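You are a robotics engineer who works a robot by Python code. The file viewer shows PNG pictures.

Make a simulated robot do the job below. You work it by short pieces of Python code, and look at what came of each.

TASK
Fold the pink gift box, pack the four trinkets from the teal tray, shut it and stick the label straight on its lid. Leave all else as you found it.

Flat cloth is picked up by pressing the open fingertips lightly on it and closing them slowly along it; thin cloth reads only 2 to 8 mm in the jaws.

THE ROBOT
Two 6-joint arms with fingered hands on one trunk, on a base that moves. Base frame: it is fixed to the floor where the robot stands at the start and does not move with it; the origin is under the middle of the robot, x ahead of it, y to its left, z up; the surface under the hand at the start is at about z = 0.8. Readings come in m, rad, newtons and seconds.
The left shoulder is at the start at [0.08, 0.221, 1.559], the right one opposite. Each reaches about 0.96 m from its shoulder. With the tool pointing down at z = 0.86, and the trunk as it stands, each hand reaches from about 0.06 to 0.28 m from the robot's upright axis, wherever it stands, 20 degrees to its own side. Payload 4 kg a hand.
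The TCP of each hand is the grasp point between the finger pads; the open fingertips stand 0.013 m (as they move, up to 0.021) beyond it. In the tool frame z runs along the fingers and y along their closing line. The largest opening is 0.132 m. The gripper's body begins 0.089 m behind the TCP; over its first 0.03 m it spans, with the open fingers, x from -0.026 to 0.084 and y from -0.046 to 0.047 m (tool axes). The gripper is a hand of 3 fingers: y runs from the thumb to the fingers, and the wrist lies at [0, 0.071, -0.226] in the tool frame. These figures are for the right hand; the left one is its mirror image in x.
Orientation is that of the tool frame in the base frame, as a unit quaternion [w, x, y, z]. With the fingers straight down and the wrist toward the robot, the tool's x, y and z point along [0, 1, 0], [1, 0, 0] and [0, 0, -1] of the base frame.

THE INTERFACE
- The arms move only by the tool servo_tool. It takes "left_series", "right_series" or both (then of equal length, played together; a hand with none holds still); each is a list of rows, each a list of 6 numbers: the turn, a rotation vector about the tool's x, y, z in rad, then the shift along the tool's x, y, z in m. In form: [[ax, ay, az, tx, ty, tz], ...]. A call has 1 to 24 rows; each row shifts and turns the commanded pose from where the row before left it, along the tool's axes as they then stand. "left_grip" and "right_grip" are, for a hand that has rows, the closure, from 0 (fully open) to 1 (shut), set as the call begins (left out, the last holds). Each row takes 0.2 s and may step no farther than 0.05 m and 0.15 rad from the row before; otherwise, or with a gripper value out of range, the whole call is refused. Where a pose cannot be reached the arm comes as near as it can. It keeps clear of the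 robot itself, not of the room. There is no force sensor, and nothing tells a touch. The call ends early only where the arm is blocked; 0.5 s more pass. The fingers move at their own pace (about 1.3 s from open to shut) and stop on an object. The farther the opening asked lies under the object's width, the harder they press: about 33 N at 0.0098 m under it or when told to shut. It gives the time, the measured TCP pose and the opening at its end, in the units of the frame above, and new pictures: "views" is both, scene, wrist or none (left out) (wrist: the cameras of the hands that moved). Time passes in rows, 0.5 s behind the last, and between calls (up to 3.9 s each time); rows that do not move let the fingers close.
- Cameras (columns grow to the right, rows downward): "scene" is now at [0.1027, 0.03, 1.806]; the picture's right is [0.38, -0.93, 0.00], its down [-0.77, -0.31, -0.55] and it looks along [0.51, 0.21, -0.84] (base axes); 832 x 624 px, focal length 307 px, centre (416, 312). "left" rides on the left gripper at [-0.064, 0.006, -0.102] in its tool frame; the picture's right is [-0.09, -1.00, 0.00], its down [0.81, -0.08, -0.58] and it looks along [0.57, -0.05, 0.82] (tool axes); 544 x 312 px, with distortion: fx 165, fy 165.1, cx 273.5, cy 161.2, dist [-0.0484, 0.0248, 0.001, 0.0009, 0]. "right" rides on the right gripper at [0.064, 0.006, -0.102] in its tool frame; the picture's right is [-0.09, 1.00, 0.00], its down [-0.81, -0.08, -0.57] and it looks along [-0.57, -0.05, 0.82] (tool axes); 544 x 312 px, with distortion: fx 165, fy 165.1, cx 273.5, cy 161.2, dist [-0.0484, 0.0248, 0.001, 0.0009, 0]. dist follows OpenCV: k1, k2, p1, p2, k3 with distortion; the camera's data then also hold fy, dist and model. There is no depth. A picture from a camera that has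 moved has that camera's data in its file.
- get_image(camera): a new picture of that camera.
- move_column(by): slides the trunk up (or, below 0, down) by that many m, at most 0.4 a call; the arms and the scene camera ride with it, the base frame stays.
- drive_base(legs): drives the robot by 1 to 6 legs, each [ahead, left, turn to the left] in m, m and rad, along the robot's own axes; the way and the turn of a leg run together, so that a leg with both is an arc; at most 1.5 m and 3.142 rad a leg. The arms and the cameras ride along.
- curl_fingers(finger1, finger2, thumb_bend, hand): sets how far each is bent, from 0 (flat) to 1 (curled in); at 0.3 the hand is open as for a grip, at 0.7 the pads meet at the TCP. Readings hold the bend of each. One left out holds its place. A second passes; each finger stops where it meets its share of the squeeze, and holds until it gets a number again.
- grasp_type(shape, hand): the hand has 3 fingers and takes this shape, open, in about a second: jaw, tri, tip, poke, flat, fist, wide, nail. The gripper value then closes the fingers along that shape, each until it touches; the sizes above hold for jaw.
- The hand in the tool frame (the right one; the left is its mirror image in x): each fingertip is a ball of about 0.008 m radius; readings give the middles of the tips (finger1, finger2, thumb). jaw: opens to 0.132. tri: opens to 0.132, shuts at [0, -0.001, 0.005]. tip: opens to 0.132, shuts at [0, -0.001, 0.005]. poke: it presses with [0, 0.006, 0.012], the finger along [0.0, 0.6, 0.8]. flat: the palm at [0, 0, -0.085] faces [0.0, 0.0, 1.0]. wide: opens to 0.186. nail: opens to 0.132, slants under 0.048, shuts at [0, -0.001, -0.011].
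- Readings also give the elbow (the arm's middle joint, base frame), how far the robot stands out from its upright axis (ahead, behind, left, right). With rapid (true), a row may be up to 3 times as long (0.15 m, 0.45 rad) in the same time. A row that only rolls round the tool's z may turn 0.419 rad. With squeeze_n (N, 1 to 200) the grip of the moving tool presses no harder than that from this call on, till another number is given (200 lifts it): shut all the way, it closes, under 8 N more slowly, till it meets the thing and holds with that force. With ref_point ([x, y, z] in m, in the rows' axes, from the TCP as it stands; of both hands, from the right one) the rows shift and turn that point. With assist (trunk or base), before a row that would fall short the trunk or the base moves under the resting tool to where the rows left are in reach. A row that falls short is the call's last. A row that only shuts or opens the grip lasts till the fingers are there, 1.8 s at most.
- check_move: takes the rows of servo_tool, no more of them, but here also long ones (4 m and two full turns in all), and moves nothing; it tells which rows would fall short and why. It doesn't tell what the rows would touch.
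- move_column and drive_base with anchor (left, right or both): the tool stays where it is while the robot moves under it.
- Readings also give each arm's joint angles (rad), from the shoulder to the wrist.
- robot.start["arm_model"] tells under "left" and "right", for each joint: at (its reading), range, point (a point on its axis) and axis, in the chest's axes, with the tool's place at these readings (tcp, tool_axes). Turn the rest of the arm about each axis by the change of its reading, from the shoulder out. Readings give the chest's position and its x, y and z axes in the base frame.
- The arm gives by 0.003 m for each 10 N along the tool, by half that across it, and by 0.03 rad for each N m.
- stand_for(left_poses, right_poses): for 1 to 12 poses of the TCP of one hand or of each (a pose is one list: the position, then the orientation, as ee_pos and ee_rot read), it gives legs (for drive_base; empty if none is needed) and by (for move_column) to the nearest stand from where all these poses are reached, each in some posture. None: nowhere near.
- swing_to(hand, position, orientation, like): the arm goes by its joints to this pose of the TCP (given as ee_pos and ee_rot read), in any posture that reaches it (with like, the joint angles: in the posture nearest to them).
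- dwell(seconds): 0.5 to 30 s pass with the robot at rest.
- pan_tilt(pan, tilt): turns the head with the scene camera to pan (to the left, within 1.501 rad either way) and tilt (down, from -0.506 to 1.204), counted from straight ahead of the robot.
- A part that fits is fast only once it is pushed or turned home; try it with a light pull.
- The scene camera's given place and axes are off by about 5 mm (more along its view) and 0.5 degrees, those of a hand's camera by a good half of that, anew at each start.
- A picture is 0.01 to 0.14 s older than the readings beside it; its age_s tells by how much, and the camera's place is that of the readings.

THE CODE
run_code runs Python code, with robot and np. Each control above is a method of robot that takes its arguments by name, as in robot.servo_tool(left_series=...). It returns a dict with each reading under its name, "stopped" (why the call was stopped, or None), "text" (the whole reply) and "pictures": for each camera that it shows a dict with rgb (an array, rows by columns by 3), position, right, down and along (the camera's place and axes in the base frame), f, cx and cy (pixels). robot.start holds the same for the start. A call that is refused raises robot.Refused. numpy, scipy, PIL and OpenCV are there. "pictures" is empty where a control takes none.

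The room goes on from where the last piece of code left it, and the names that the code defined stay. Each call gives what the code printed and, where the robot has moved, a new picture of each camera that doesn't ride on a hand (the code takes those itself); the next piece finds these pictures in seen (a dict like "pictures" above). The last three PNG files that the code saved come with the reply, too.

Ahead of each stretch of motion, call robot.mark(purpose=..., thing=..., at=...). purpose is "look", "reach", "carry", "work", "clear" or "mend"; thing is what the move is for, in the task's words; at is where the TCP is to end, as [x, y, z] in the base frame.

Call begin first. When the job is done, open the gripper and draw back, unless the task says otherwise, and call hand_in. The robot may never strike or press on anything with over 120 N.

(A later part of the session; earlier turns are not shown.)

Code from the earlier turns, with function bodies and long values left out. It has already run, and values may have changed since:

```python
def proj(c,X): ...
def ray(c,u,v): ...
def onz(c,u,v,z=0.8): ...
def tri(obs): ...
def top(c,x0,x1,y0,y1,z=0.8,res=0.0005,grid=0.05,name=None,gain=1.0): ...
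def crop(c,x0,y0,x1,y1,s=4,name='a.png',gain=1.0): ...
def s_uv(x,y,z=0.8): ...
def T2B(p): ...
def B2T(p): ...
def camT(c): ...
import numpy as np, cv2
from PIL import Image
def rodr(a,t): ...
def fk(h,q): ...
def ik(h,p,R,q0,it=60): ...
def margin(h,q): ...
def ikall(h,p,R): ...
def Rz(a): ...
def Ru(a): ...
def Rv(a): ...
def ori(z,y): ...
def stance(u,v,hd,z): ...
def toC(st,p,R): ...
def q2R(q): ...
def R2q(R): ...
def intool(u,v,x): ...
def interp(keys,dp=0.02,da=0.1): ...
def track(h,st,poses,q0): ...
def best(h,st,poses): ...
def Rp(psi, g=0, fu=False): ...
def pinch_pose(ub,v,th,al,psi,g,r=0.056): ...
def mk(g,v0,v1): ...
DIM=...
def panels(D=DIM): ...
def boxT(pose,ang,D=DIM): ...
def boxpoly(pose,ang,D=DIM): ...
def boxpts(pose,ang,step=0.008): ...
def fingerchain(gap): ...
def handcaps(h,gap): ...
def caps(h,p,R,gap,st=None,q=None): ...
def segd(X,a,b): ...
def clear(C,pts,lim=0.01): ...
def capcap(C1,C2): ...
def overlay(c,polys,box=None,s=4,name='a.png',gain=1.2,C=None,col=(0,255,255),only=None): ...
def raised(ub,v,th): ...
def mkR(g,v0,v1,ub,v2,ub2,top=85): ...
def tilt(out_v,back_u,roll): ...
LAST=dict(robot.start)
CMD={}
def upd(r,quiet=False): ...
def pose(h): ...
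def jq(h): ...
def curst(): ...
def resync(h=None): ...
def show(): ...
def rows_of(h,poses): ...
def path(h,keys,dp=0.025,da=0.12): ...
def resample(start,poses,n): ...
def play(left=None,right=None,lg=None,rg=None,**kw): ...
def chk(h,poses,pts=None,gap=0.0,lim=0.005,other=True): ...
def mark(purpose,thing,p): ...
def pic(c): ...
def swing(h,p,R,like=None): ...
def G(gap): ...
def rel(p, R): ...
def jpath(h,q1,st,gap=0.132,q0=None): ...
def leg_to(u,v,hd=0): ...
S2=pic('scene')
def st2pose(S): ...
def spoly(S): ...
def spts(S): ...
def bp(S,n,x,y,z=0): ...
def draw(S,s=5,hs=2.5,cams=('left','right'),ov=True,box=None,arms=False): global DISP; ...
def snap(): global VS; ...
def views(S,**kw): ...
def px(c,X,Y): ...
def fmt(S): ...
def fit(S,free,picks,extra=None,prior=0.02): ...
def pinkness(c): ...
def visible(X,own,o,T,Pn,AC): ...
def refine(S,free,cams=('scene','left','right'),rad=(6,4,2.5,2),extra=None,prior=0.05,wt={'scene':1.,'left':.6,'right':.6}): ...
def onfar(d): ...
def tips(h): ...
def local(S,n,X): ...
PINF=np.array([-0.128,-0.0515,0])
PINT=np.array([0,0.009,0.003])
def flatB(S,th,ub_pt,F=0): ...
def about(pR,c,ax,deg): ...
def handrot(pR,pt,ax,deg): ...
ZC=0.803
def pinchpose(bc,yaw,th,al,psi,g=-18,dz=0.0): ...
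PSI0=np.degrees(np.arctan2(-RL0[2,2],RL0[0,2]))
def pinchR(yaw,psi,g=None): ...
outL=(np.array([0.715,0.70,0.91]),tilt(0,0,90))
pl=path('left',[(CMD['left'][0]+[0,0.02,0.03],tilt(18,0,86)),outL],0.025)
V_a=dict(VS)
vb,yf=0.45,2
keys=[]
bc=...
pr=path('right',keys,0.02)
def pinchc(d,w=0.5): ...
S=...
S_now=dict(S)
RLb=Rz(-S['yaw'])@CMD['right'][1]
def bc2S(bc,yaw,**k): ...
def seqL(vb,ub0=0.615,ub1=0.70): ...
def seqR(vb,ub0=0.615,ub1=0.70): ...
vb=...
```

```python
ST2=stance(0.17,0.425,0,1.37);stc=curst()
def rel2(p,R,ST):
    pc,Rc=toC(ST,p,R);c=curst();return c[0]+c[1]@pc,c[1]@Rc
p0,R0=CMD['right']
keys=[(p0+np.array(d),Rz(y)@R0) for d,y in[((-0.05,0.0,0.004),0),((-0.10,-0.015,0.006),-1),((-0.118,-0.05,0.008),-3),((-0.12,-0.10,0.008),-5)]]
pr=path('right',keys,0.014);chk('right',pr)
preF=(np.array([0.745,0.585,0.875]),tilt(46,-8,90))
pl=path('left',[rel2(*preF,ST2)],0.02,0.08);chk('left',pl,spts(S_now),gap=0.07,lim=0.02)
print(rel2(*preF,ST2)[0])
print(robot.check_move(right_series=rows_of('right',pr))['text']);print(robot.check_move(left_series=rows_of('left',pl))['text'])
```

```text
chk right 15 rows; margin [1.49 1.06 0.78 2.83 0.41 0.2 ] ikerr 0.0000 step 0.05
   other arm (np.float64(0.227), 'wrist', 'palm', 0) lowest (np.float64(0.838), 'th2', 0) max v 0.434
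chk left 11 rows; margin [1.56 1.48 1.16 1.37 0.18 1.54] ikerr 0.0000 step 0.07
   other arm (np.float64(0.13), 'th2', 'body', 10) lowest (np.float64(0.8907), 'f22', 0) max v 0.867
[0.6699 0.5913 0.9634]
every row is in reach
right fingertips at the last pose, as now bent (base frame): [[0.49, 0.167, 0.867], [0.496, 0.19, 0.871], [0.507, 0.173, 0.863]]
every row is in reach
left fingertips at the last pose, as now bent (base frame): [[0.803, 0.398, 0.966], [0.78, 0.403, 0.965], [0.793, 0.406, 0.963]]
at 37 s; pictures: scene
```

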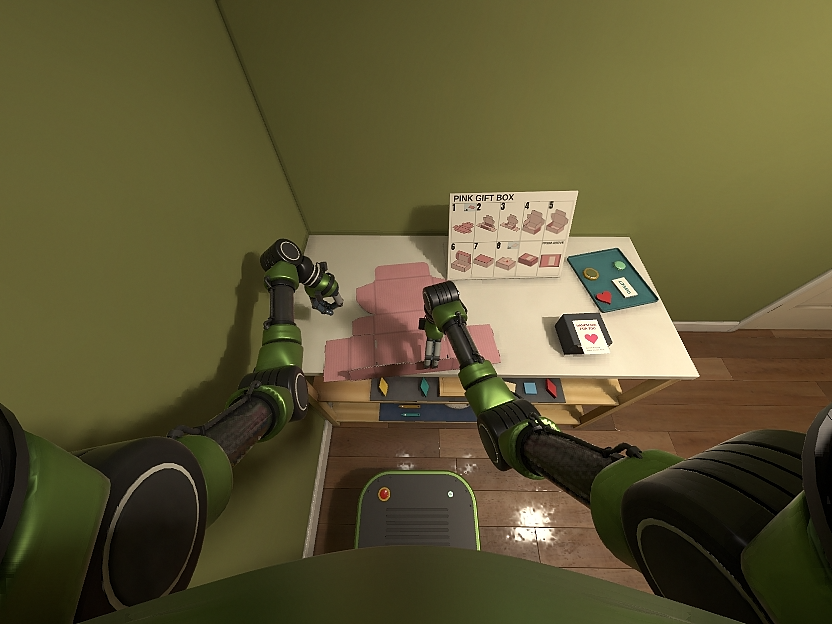

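```python
preF=(np.array([0.745,0.578,0.878]),tilt(46,-8,90))
pl=path('left',[rel2(*preF,ST2)],0.02,0.08)
mark('mend','pink gift box',keys[-1][0])
play(left=pl,right=pr,lg=G(0.07),squeeze_n=30)
cR=CMD['right']
mark('reach','pink gift box lid flap',preF[0])
upd(robot.drive_base(legs=[[0.07,0,0]],anchor='right'))
upd(robot.move_column(by=1.37-LAST['chest position'][2],anchor='right'))
print('right before',cR[0]);resync();show();print(curst()[0],LAST['right_fingertips'])
S=dict(u=0.512,v=0.355,z=0.812,yaw=7,pitch=4,roll=0,F=94,B=5,lid=-2);views(S)
```

```text
left p [0.6672 0.5772 0.968 ] err mm [-2.7 -7.1  1.6] deg [ 1.5  0.1 -0.1] gap 0.0695 q [ 0.28  0.29  1.3   1.48 -1.8   1.47]
right p [0.4489 0.2916 0.8637] err mm [-3.1 -1.   2. ] deg [-0.2  0.  -0.2] gap 0.0059 q [-0.16 -0.11  1.81  0.03 -1.6  -2.8 ]
right before [0.452  0.2926 0.8617]
left p [0.7379 0.5803 0.878 ] err mm [0. 0. 0.] deg [0. 0. 0.] gap 0.0695 q [ 0.28  0.29  1.3   1.48 -1.8   1.47]
right p [0.449  0.2929 0.865 ] err mm [0. 0. 0.] deg [0. 0. 0.] gap 0.0058 q [-0.2  -0.26  2.21  0.03 -1.86 -2.75]
[0.1717 0.4303 1.3701] [[0.0122, 0.0143, 0.0037], [-0.0118, 0.018, 0.0042], [-0.0005, 0.002, 0.0008]]
at 45 s; pictures: scene, a.png, b.png
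```

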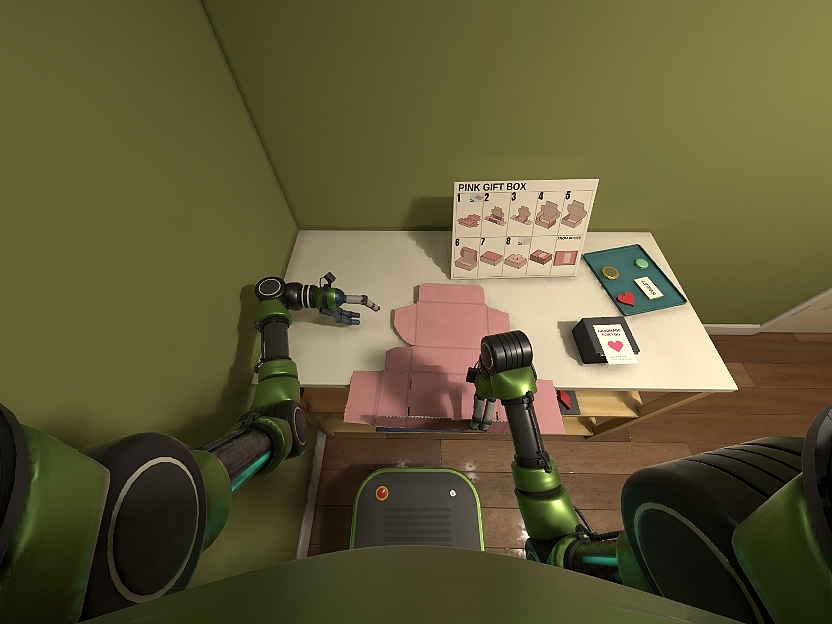

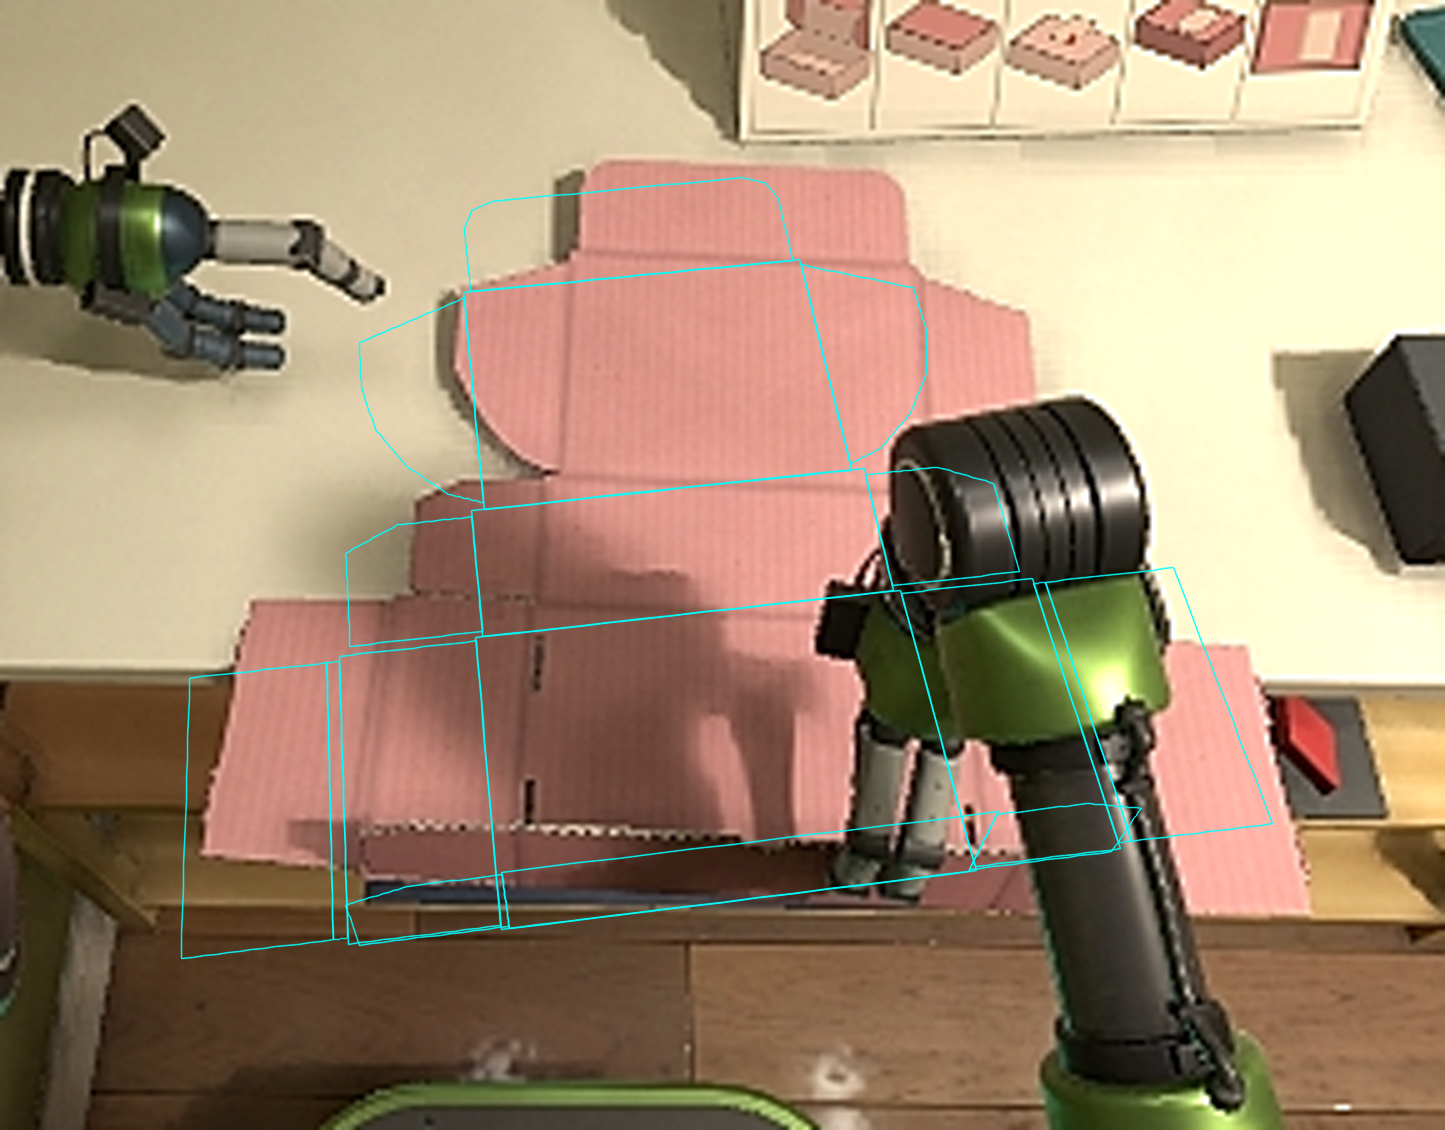

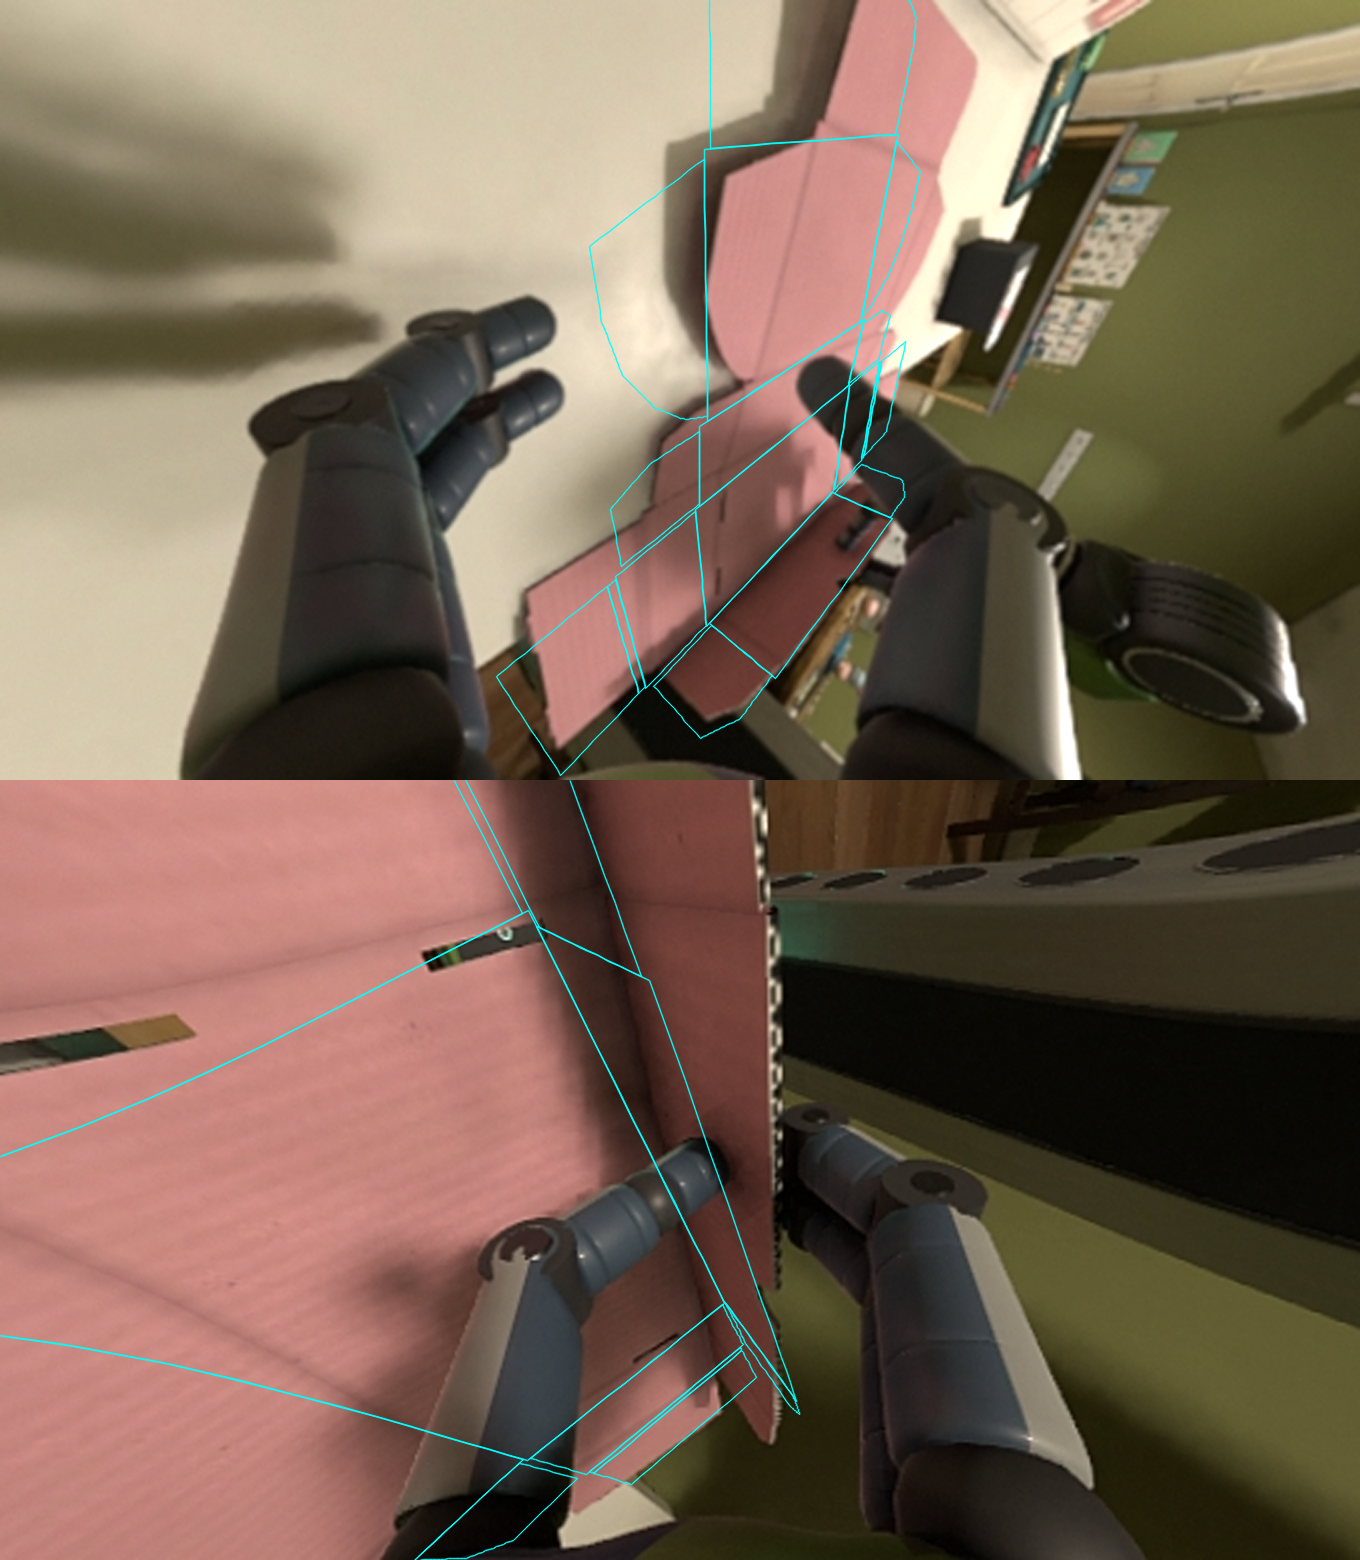

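```python
PINF=np.array([-0.125,-0.0505,0])
S=dict(u=0.515,v=0.34,z=0.812,yaw=-2,pitch=4,roll=0,F=94,B=8,lid=-2)
S=fit(S,['u','v','z','yaw','pitch','roll','F','B','lid','dL','SL'],[('scene','base',2,536,600),('scene','B',2,546,474),('scene','lid',2,574,252),('scene','lid',3,914,266),('scene','IL',2,252,601),('scene','IL',3,203,854),('scene','IR',2,1246,646),('scene','IR',3,1310,913),('scene','dL',5,460,293),('scene','dR',5,1027,315),('scene','eBL',2,417,502),('scene','T',('e',4),740,166),
 ('left','dL',5,727,177),('left','B',2,742,382),('left','IL',2,527,591),('left','IL',3,558,749),('left','lid',3,936,172),('left','dR',5,944,208),('right','F',3,768,914),('right','base',0,603,886)],extra=lambda d:pinchc(d,0.3),prior=0.05)
draw(S,s=4)
for k in('base','B','lid','T','dL'): print(k,spoly(S)[k][:6].round(3).tolist())
print('tips in F',local(S,'F',tips('right')))
```

```text
fit rms 0.96 {'u': 0.5113, 'v': 0.34, 'z': 0.8138, 'yaw': -2.9, 'pitch': 6.0, 'roll': -0.5, 'F': 93.3, 'B': 8.3, 'lid': 1.9, 'dL': 4.6, 'SL': 0.4}
   res [-2.   0.8 -0.8  1.1 -1.1  0.7 -0.1  0.7 -0.9 -0.7 -1.8  0.7 -0.2  0.4 -0.   1.6 -0.3 -0.9 -0.2  0.3 -0.6  0.  -0.6 -0.  -3.1  0.2 -0.6 -0.1 -0.2 -0.3  0.2
  0.9 -1.9  0.3  0.3 -0.  -0.   0.1 -3.9 -0.1 -0.2  0.4]
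base [[0.428, 0.225, 0.823], [0.582, 0.217, 0.807], [0.594, 0.455, 0.805], [0.44, 0.463, 0.821]]
B [[0.583, 0.221, 0.807], [0.594, 0.451, 0.805], [0.67, 0.448, 0.808], [0.658, 0.217, 0.81]]
lid [[0.659, 0.225, 0.81], [0.67, 0.44, 0.808], [0.821, 0.433, 0.819], [0.81, 0.217, 0.821]]
T [[0.81, 0.222, 0.821], [0.821, 0.428, 0.819], [0.871, 0.426, 0.823], [0.884, 0.419, 0.824], [0.889, 0.405, 0.824], [0.881, 0.238, 0.825]]
dL [[0.674, 0.44, 0.808], [0.682, 0.46, 0.81], [0.704, 0.481, 0.813], [0.732, 0.497, 0.816], [0.762, 0.503, 0.819], [0.794, 0.501, 0.821]]
tips in F [[-0.1243 -0.0614 -0.0057]
 [-0.1276 -0.0374 -0.0066]
 [-0.1226 -0.0499  0.0079]]
at 45 s; pictures: a.png, b.png
```

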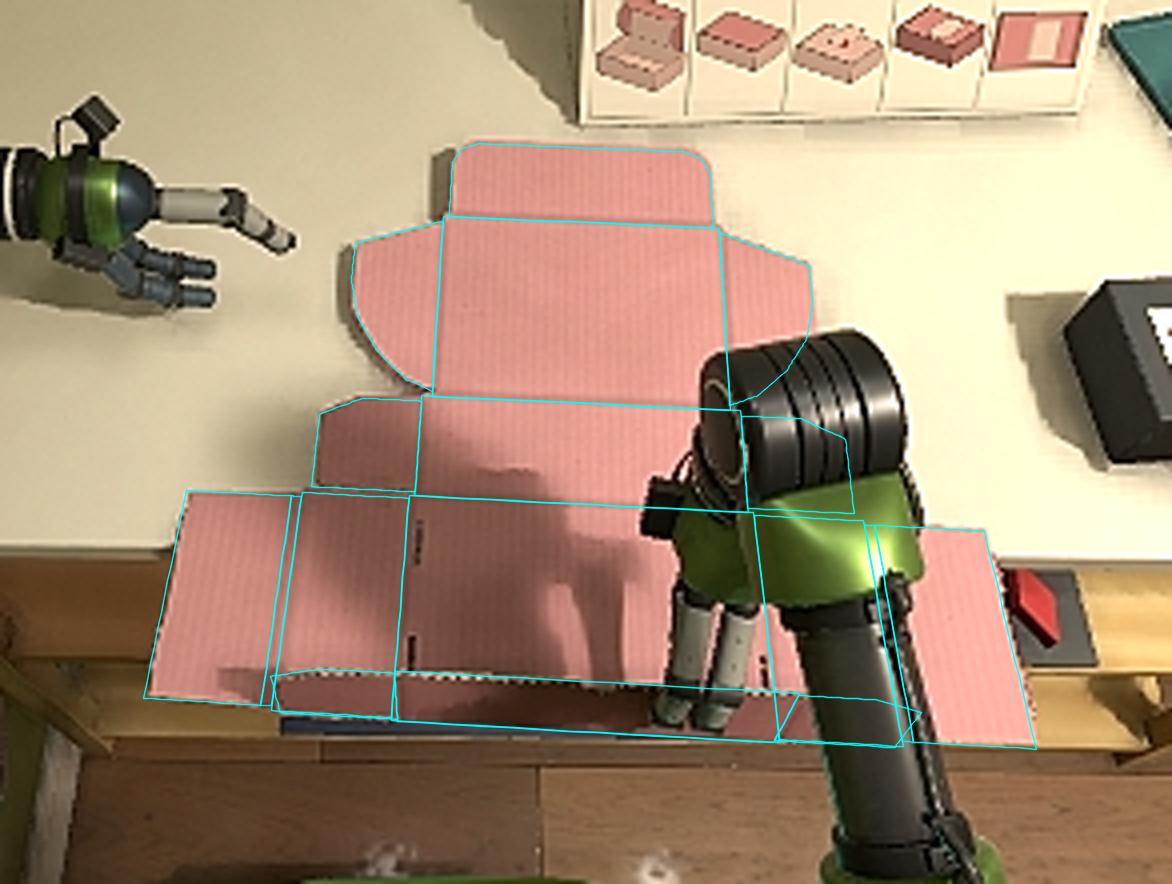

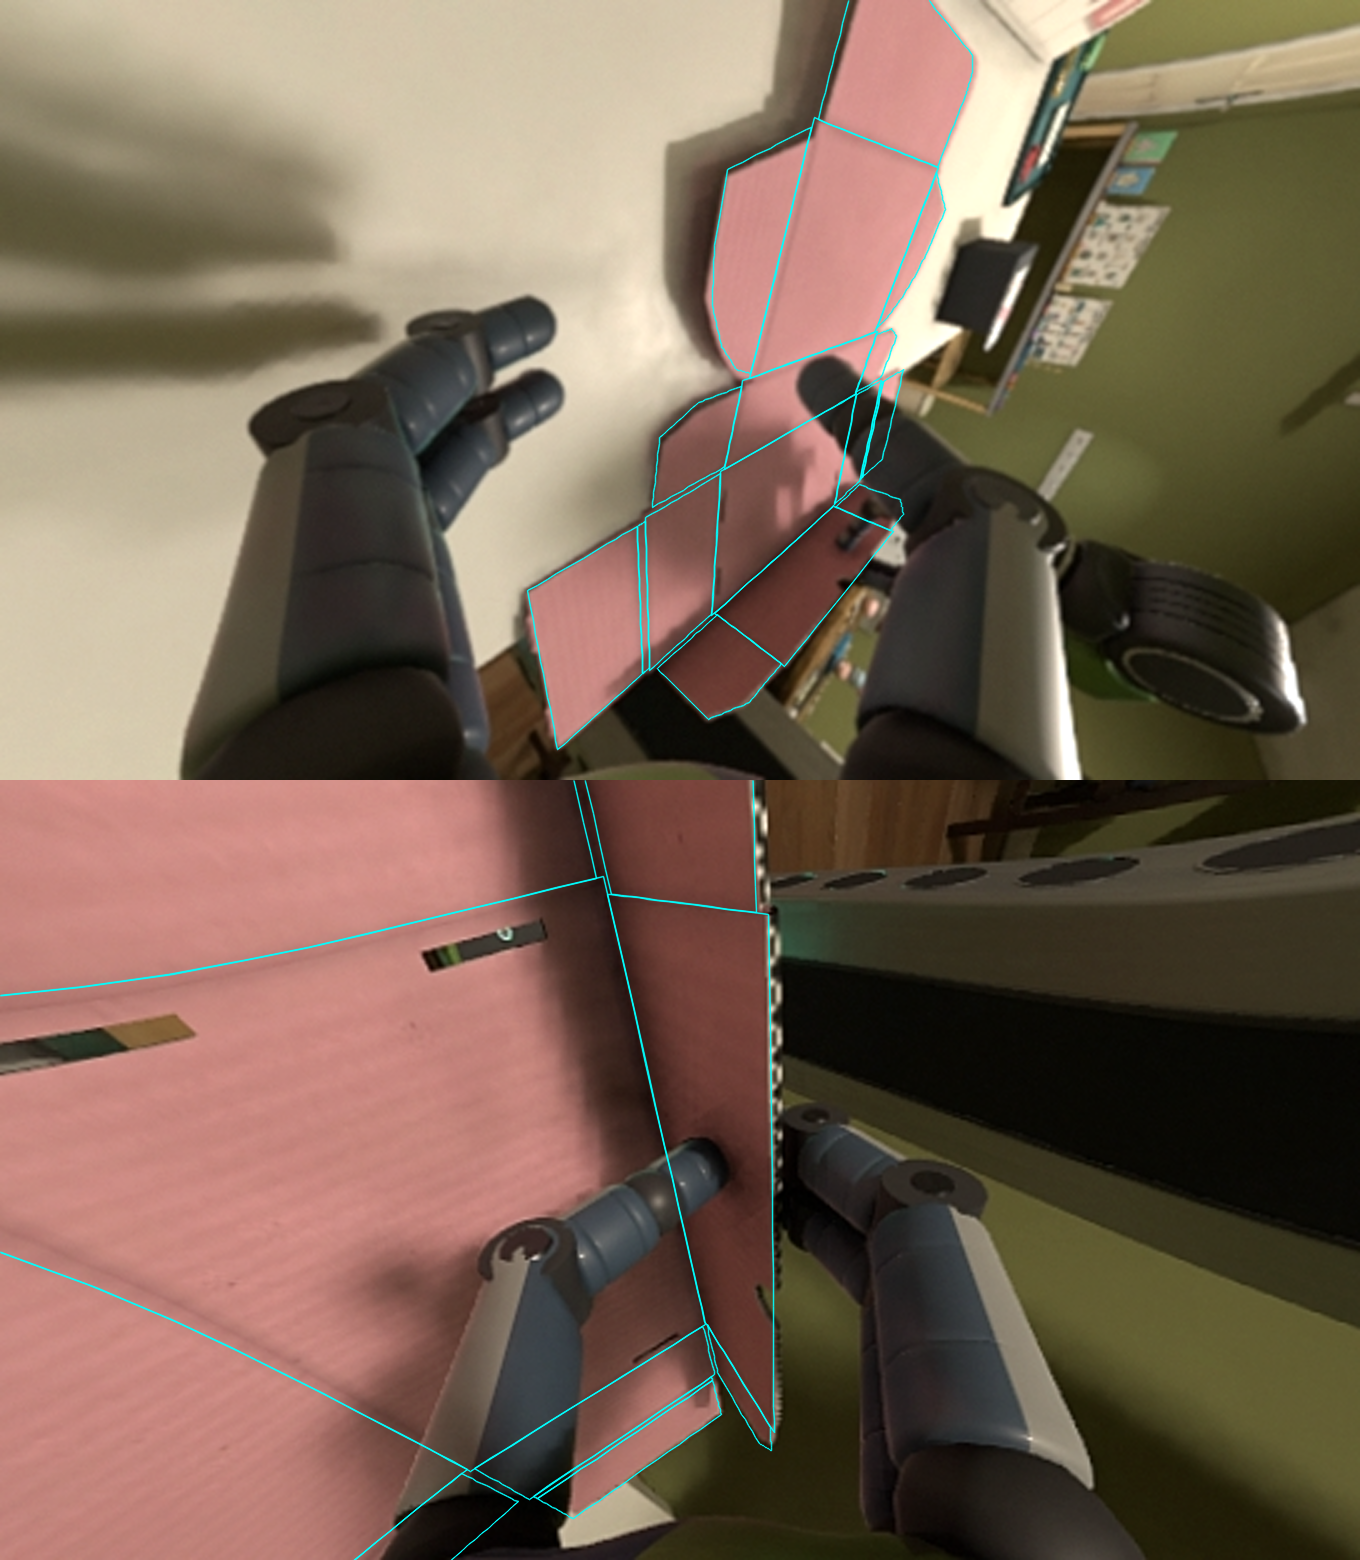

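```python
ey=Rz(S['yaw'])[:,1]
cur=CMD['right'];tg=handrot(cur,PINT,ey,-24);tg=(tg[0]+np.array([-0.012,0,-0.024]),tg[1])
pr=path('right',[tg],0.004,0.055);chk('right',pr)
preF2=(np.array([0.752,0.545,0.858]),tilt(54,-8,88))
pl=path('left',[preF2],0.006,0.05);chk('left',pl,gap=0.06)
mark('reach','pink gift box lid flap',preF2[0])
play(left=pl,right=pr,lg=G(0.06))
print(LAST['right_fingertips'],LAST['left_fingertips'])
S.update(pitch=-2,z=0.802,F=90);views(S,s=4)
```

```text
chk right 8 rows; margin [1.49 0.59 0.19 2.7  0.2  0.26] ikerr 0.0000 step 0.07
   other arm (np.float64(0.28), 'wrist', 'elbow', 7) lowest (np.float64(0.8304), 'th2', 7) max v 0.334
chk left 8 rows; margin [1.59 1.47 0.94 1.27 0.2  1.56] ikerr 0.0000 step 0.04
   other arm (np.float64(0.296), 'th2', 'body', 7) lowest (np.float64(0.8106), 'f22', 7) max v 0.849
left p [0.7513 0.5443 0.8574] err mm [-0.7 -0.7 -0.6] deg [0.1 0.1 0. ] gap 0.0597 q [ 0.23  0.38  1.01  1.59 -1.8   1.28]
right p [0.4375 0.2924 0.8459] err mm [ 0.2 -0.4  1. ] deg [-0.2  0.3  0.1] gap 0.0057 q [-0.37 -0.56  2.38 -0.16 -1.34 -2.61]
[[0.0122, 0.0143, 0.0037], [-0.0121, 0.0171, 0.0037], [-0.0005, 0.002, 0.0008]] [[-0.0126, 0.0379, 0.005], [0.0119, 0.0377, 0.0055], [-0.0007, -0.0394, 0.0041]]
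at 47 s; pictures: scene, a.png, b.png
```

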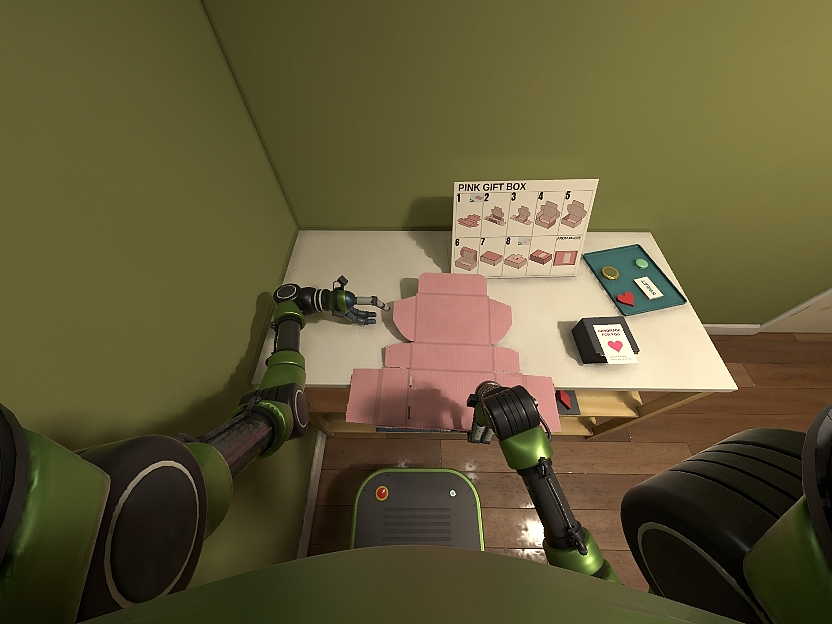

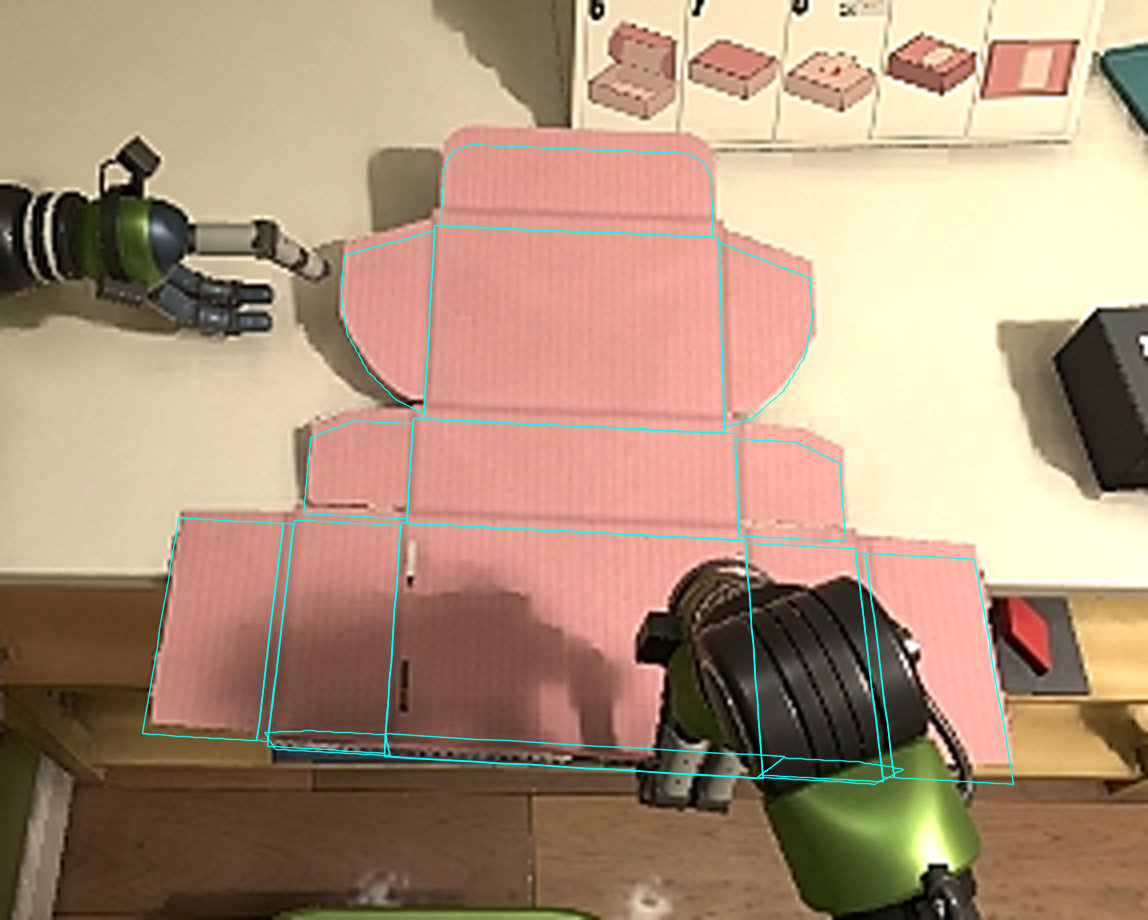

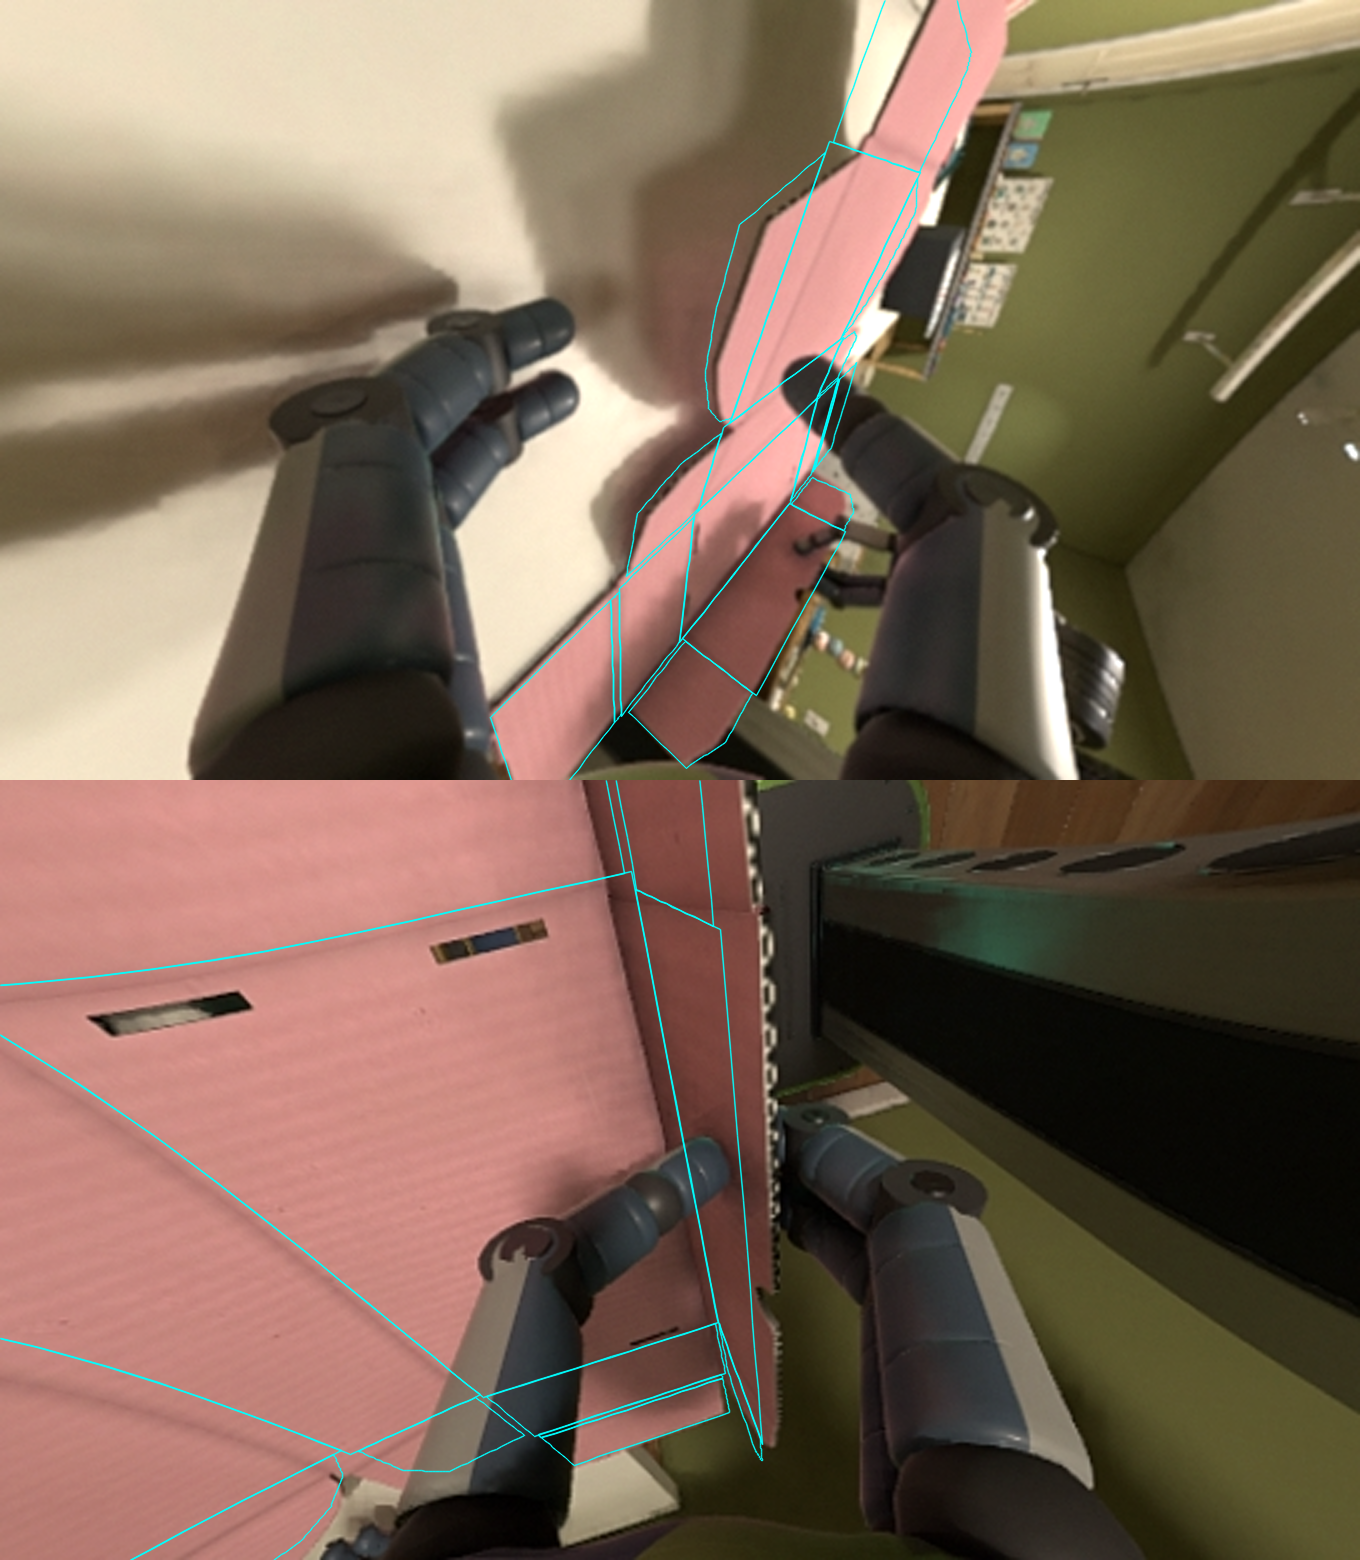

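```python
S=fit(S,['u','v','z','yaw','pitch','roll','F','B','lid','T'],[('scene','base',2,406,512),('scene','B',2,416,406),('scene','lid',2,435,209),('scene','lid',3,719,221),('scene','IL',2,183,513),('scene','IL',3,152,722),('scene','IR',2,974,545),('scene','dL',5,343,241),('scene','dR',5,811,262),('scene','eBL',2,311,424),('scene','eBR',2,843,451),('scene','T',('e',4),580,128),
 ('left','dL',5,767,224),('left','B',2,728,434),('left','IL',2,494,716),('right','F',3,757,912),('right','base',0,607,879)],extra=lambda d:pinchc(d,0.3),prior=0.05)
S['dL']=0
draw(S,s=4)
for k in('base','B','lid','T','dL'): print(k,spoly(S)[k][:6].round(3).tolist())
print(bp(S,'dL',0.2435,0.148))
```

```text
fit rms 0.97 {'u': 0.5168, 'v': 0.3393, 'z': 0.8034, 'yaw': -2.5, 'pitch': -4.5, 'roll': -0.8, 'F': 82.5, 'B': 6.4, 'lid': 4.6, 'dL': 4.6, 'SL': 0.4, 'T': 5.8}
   res [-1.3  0.5 -0.9  0.8 -0.7  0.8  0.1  0.2 -1.1 -0.5 -1.6  1.6  0.5  0.2 -0.5  0.8  0.1  0.2 -0.3  1.4 -0.7 -0.1 -0.1  0.7 -1.5  0.7 -4.  -0.9  0.2  0.   0.1
  0.1 -2.8 -0.2 -0.1 -0.1]
base [[0.434, 0.223, 0.799], [0.589, 0.217, 0.811], [0.599, 0.455, 0.808], [0.445, 0.462, 0.796]]
B [[0.589, 0.221, 0.811], [0.599, 0.451, 0.808], [0.674, 0.448, 0.822], [0.663, 0.217, 0.825]]
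lid [[0.664, 0.225, 0.825], [0.673, 0.441, 0.822], [0.82, 0.435, 0.863], [0.81, 0.219, 0.866]]
T [[0.81, 0.223, 0.866], [0.82, 0.43, 0.863], [0.866, 0.428, 0.881], [0.879, 0.422, 0.886], [0.884, 0.408, 0.889], [0.876, 0.241, 0.891]]
dL [[0.677, 0.44, 0.823], [0.686, 0.46, 0.825], [0.707, 0.482, 0.83], [0.734, 0.498, 0.837], [0.763, 0.504, 0.845], [0.794, 0.503, 0.854]]
[0.7619 0.477  0.8457]
at 47 s; pictures: a.png, b.png
```

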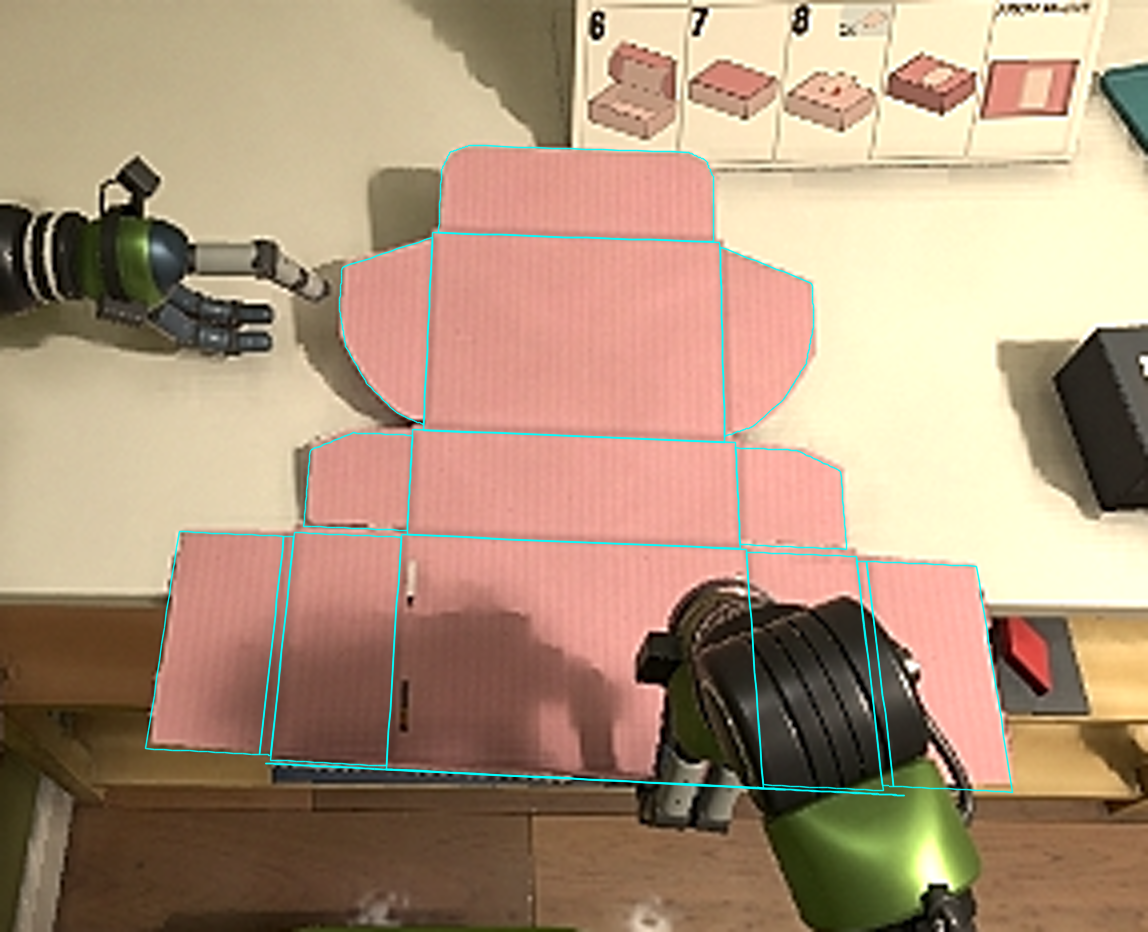

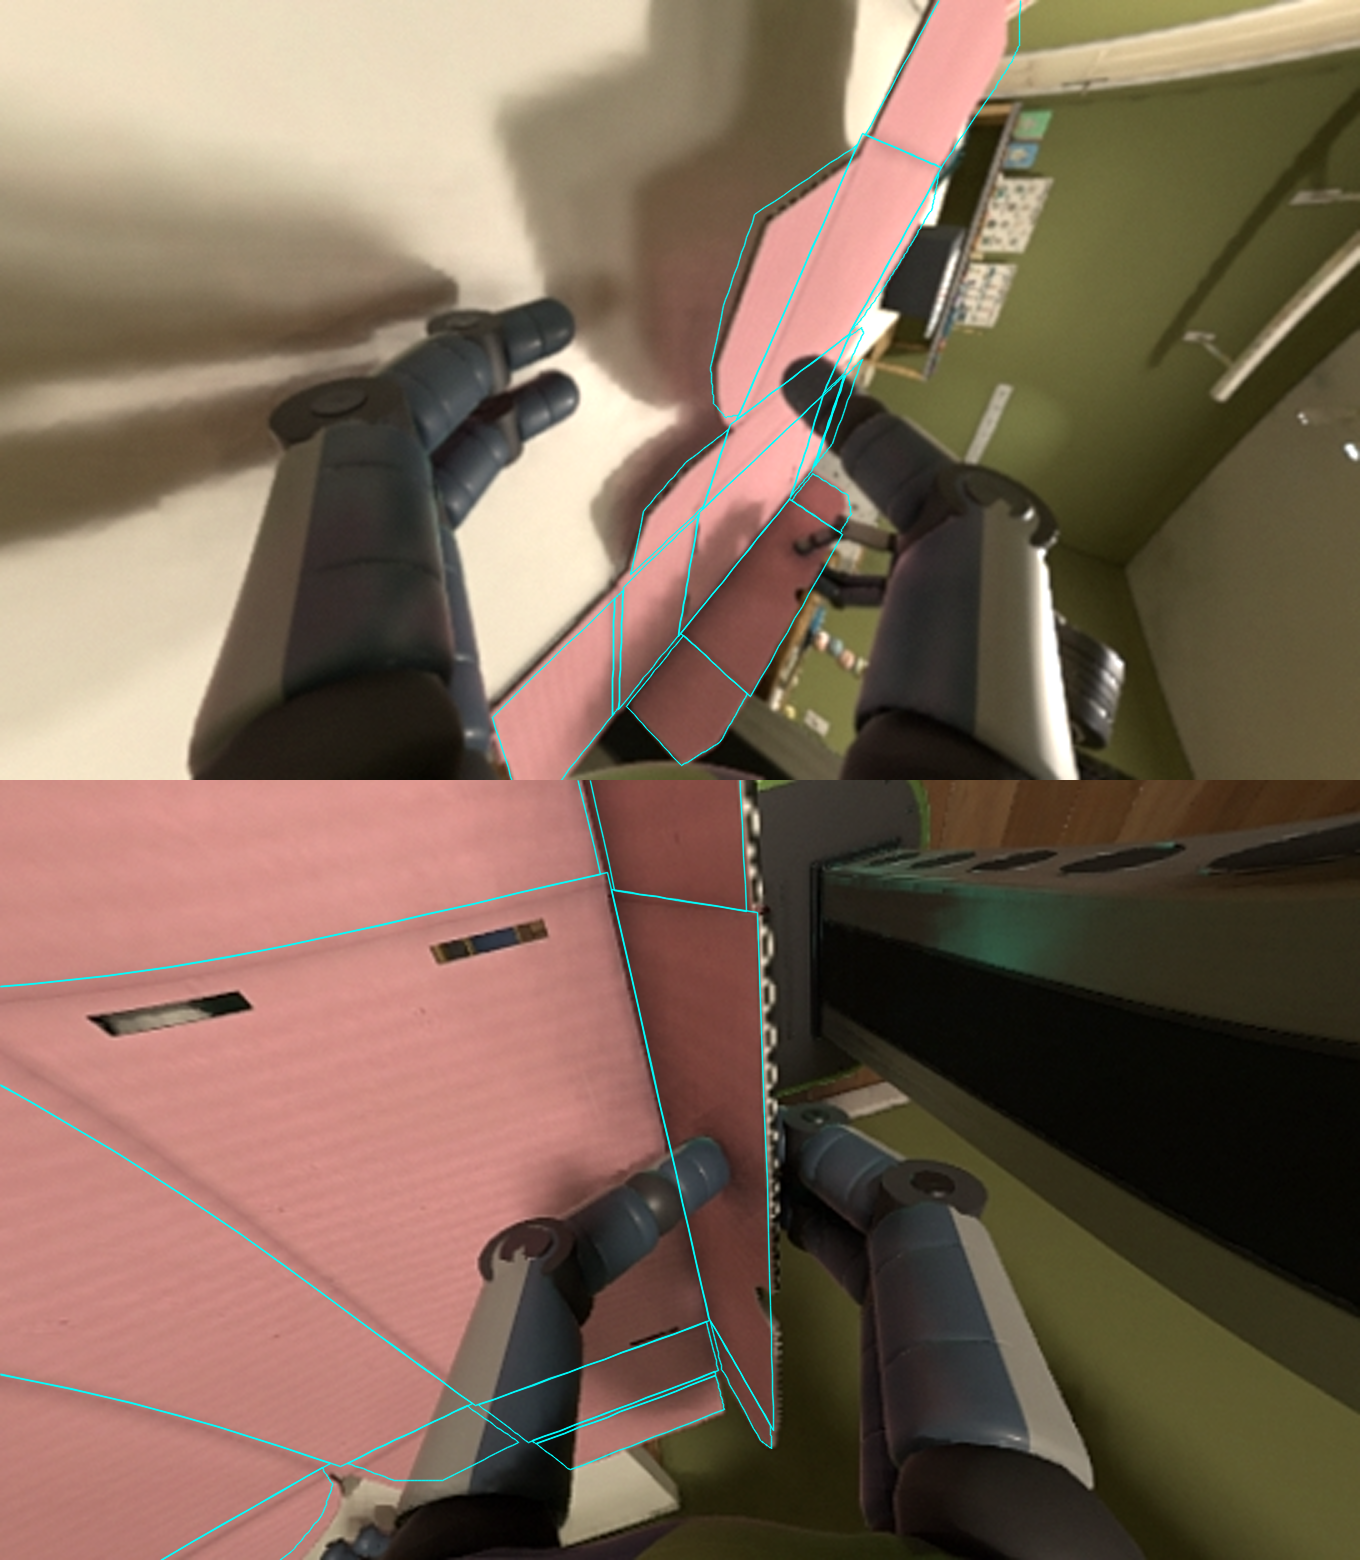

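```python
Rf=Rz(S['yaw'])@Rv(-14)@tilt(57,-6,90)
tf=(np.array([0.763,0.477,0.8475])-Rf@np.array([0,0.004,0.004]),Rf)
pl=path('left',[(tf[0]+[0,0.03,0.002],Rf),tf],0.015,0.08);chk('left',pl,spts(S),gap=0.056,lim=0.004)
mark('reach','pink gift box lid flap',tf[0])
play(left=pl,lg=G(0.055))
play(left=[tf],lg=1.0,squeeze_n=25)
print(LAST['left_fingertips'],'in flap',local(S,'dL',tips('left')))
views(S,s=4)
```

```text
chk left 6 rows; margin [1.66 1.56 0.82 1.21 0.19 1.82] ikerr 0.0000 step 0.09
   other arm (np.float64(0.258), 'elbow', 'wrist', 5) lowest (np.float64(0.8057), 'f22', 5) max v 0.821
left p [0.76   0.4763 0.8519] err mm [-1.4 -2.  -0.9] deg [-0.1  0.1  0.1] gap 0.0545 q [ 0.1   0.39  0.92  1.65 -1.76  1.02]
right p [0.4374 0.2925 0.8458] err mm [ 0.1 -0.4  0.9] deg [-0.2  0.3  0.1] gap 0.0057 q [-0.37 -0.56  2.38 -0.16 -1.34 -2.61]
left p [0.7598 0.4762 0.8521] err mm [-1.6 -2.  -0.7] deg [-0.3  0.1  0.3] gap 0.0005 q [ 0.1   0.39  0.92  1.66 -1.76  1.02]
right p [0.4376 0.2924 0.8459] err mm [ 0.3 -0.5  1. ] deg [-0.3  0.3  0.1] gap 0.0057 q [-0.37 -0.56  2.38 -0.16 -1.34 -2.61]
[[-0.012, 0.0108, 0.005], [0.0118, 0.0093, 0.005], [-0.0006, -0.0056, 0.0024]] in flap [[ 0.2555  0.1493 -0.0047]
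 [ 0.2317  0.1476 -0.0042]
 [ 0.2439  0.1419  0.01  ]]
at 53 s; pictures: scene, a.png, b.png
```

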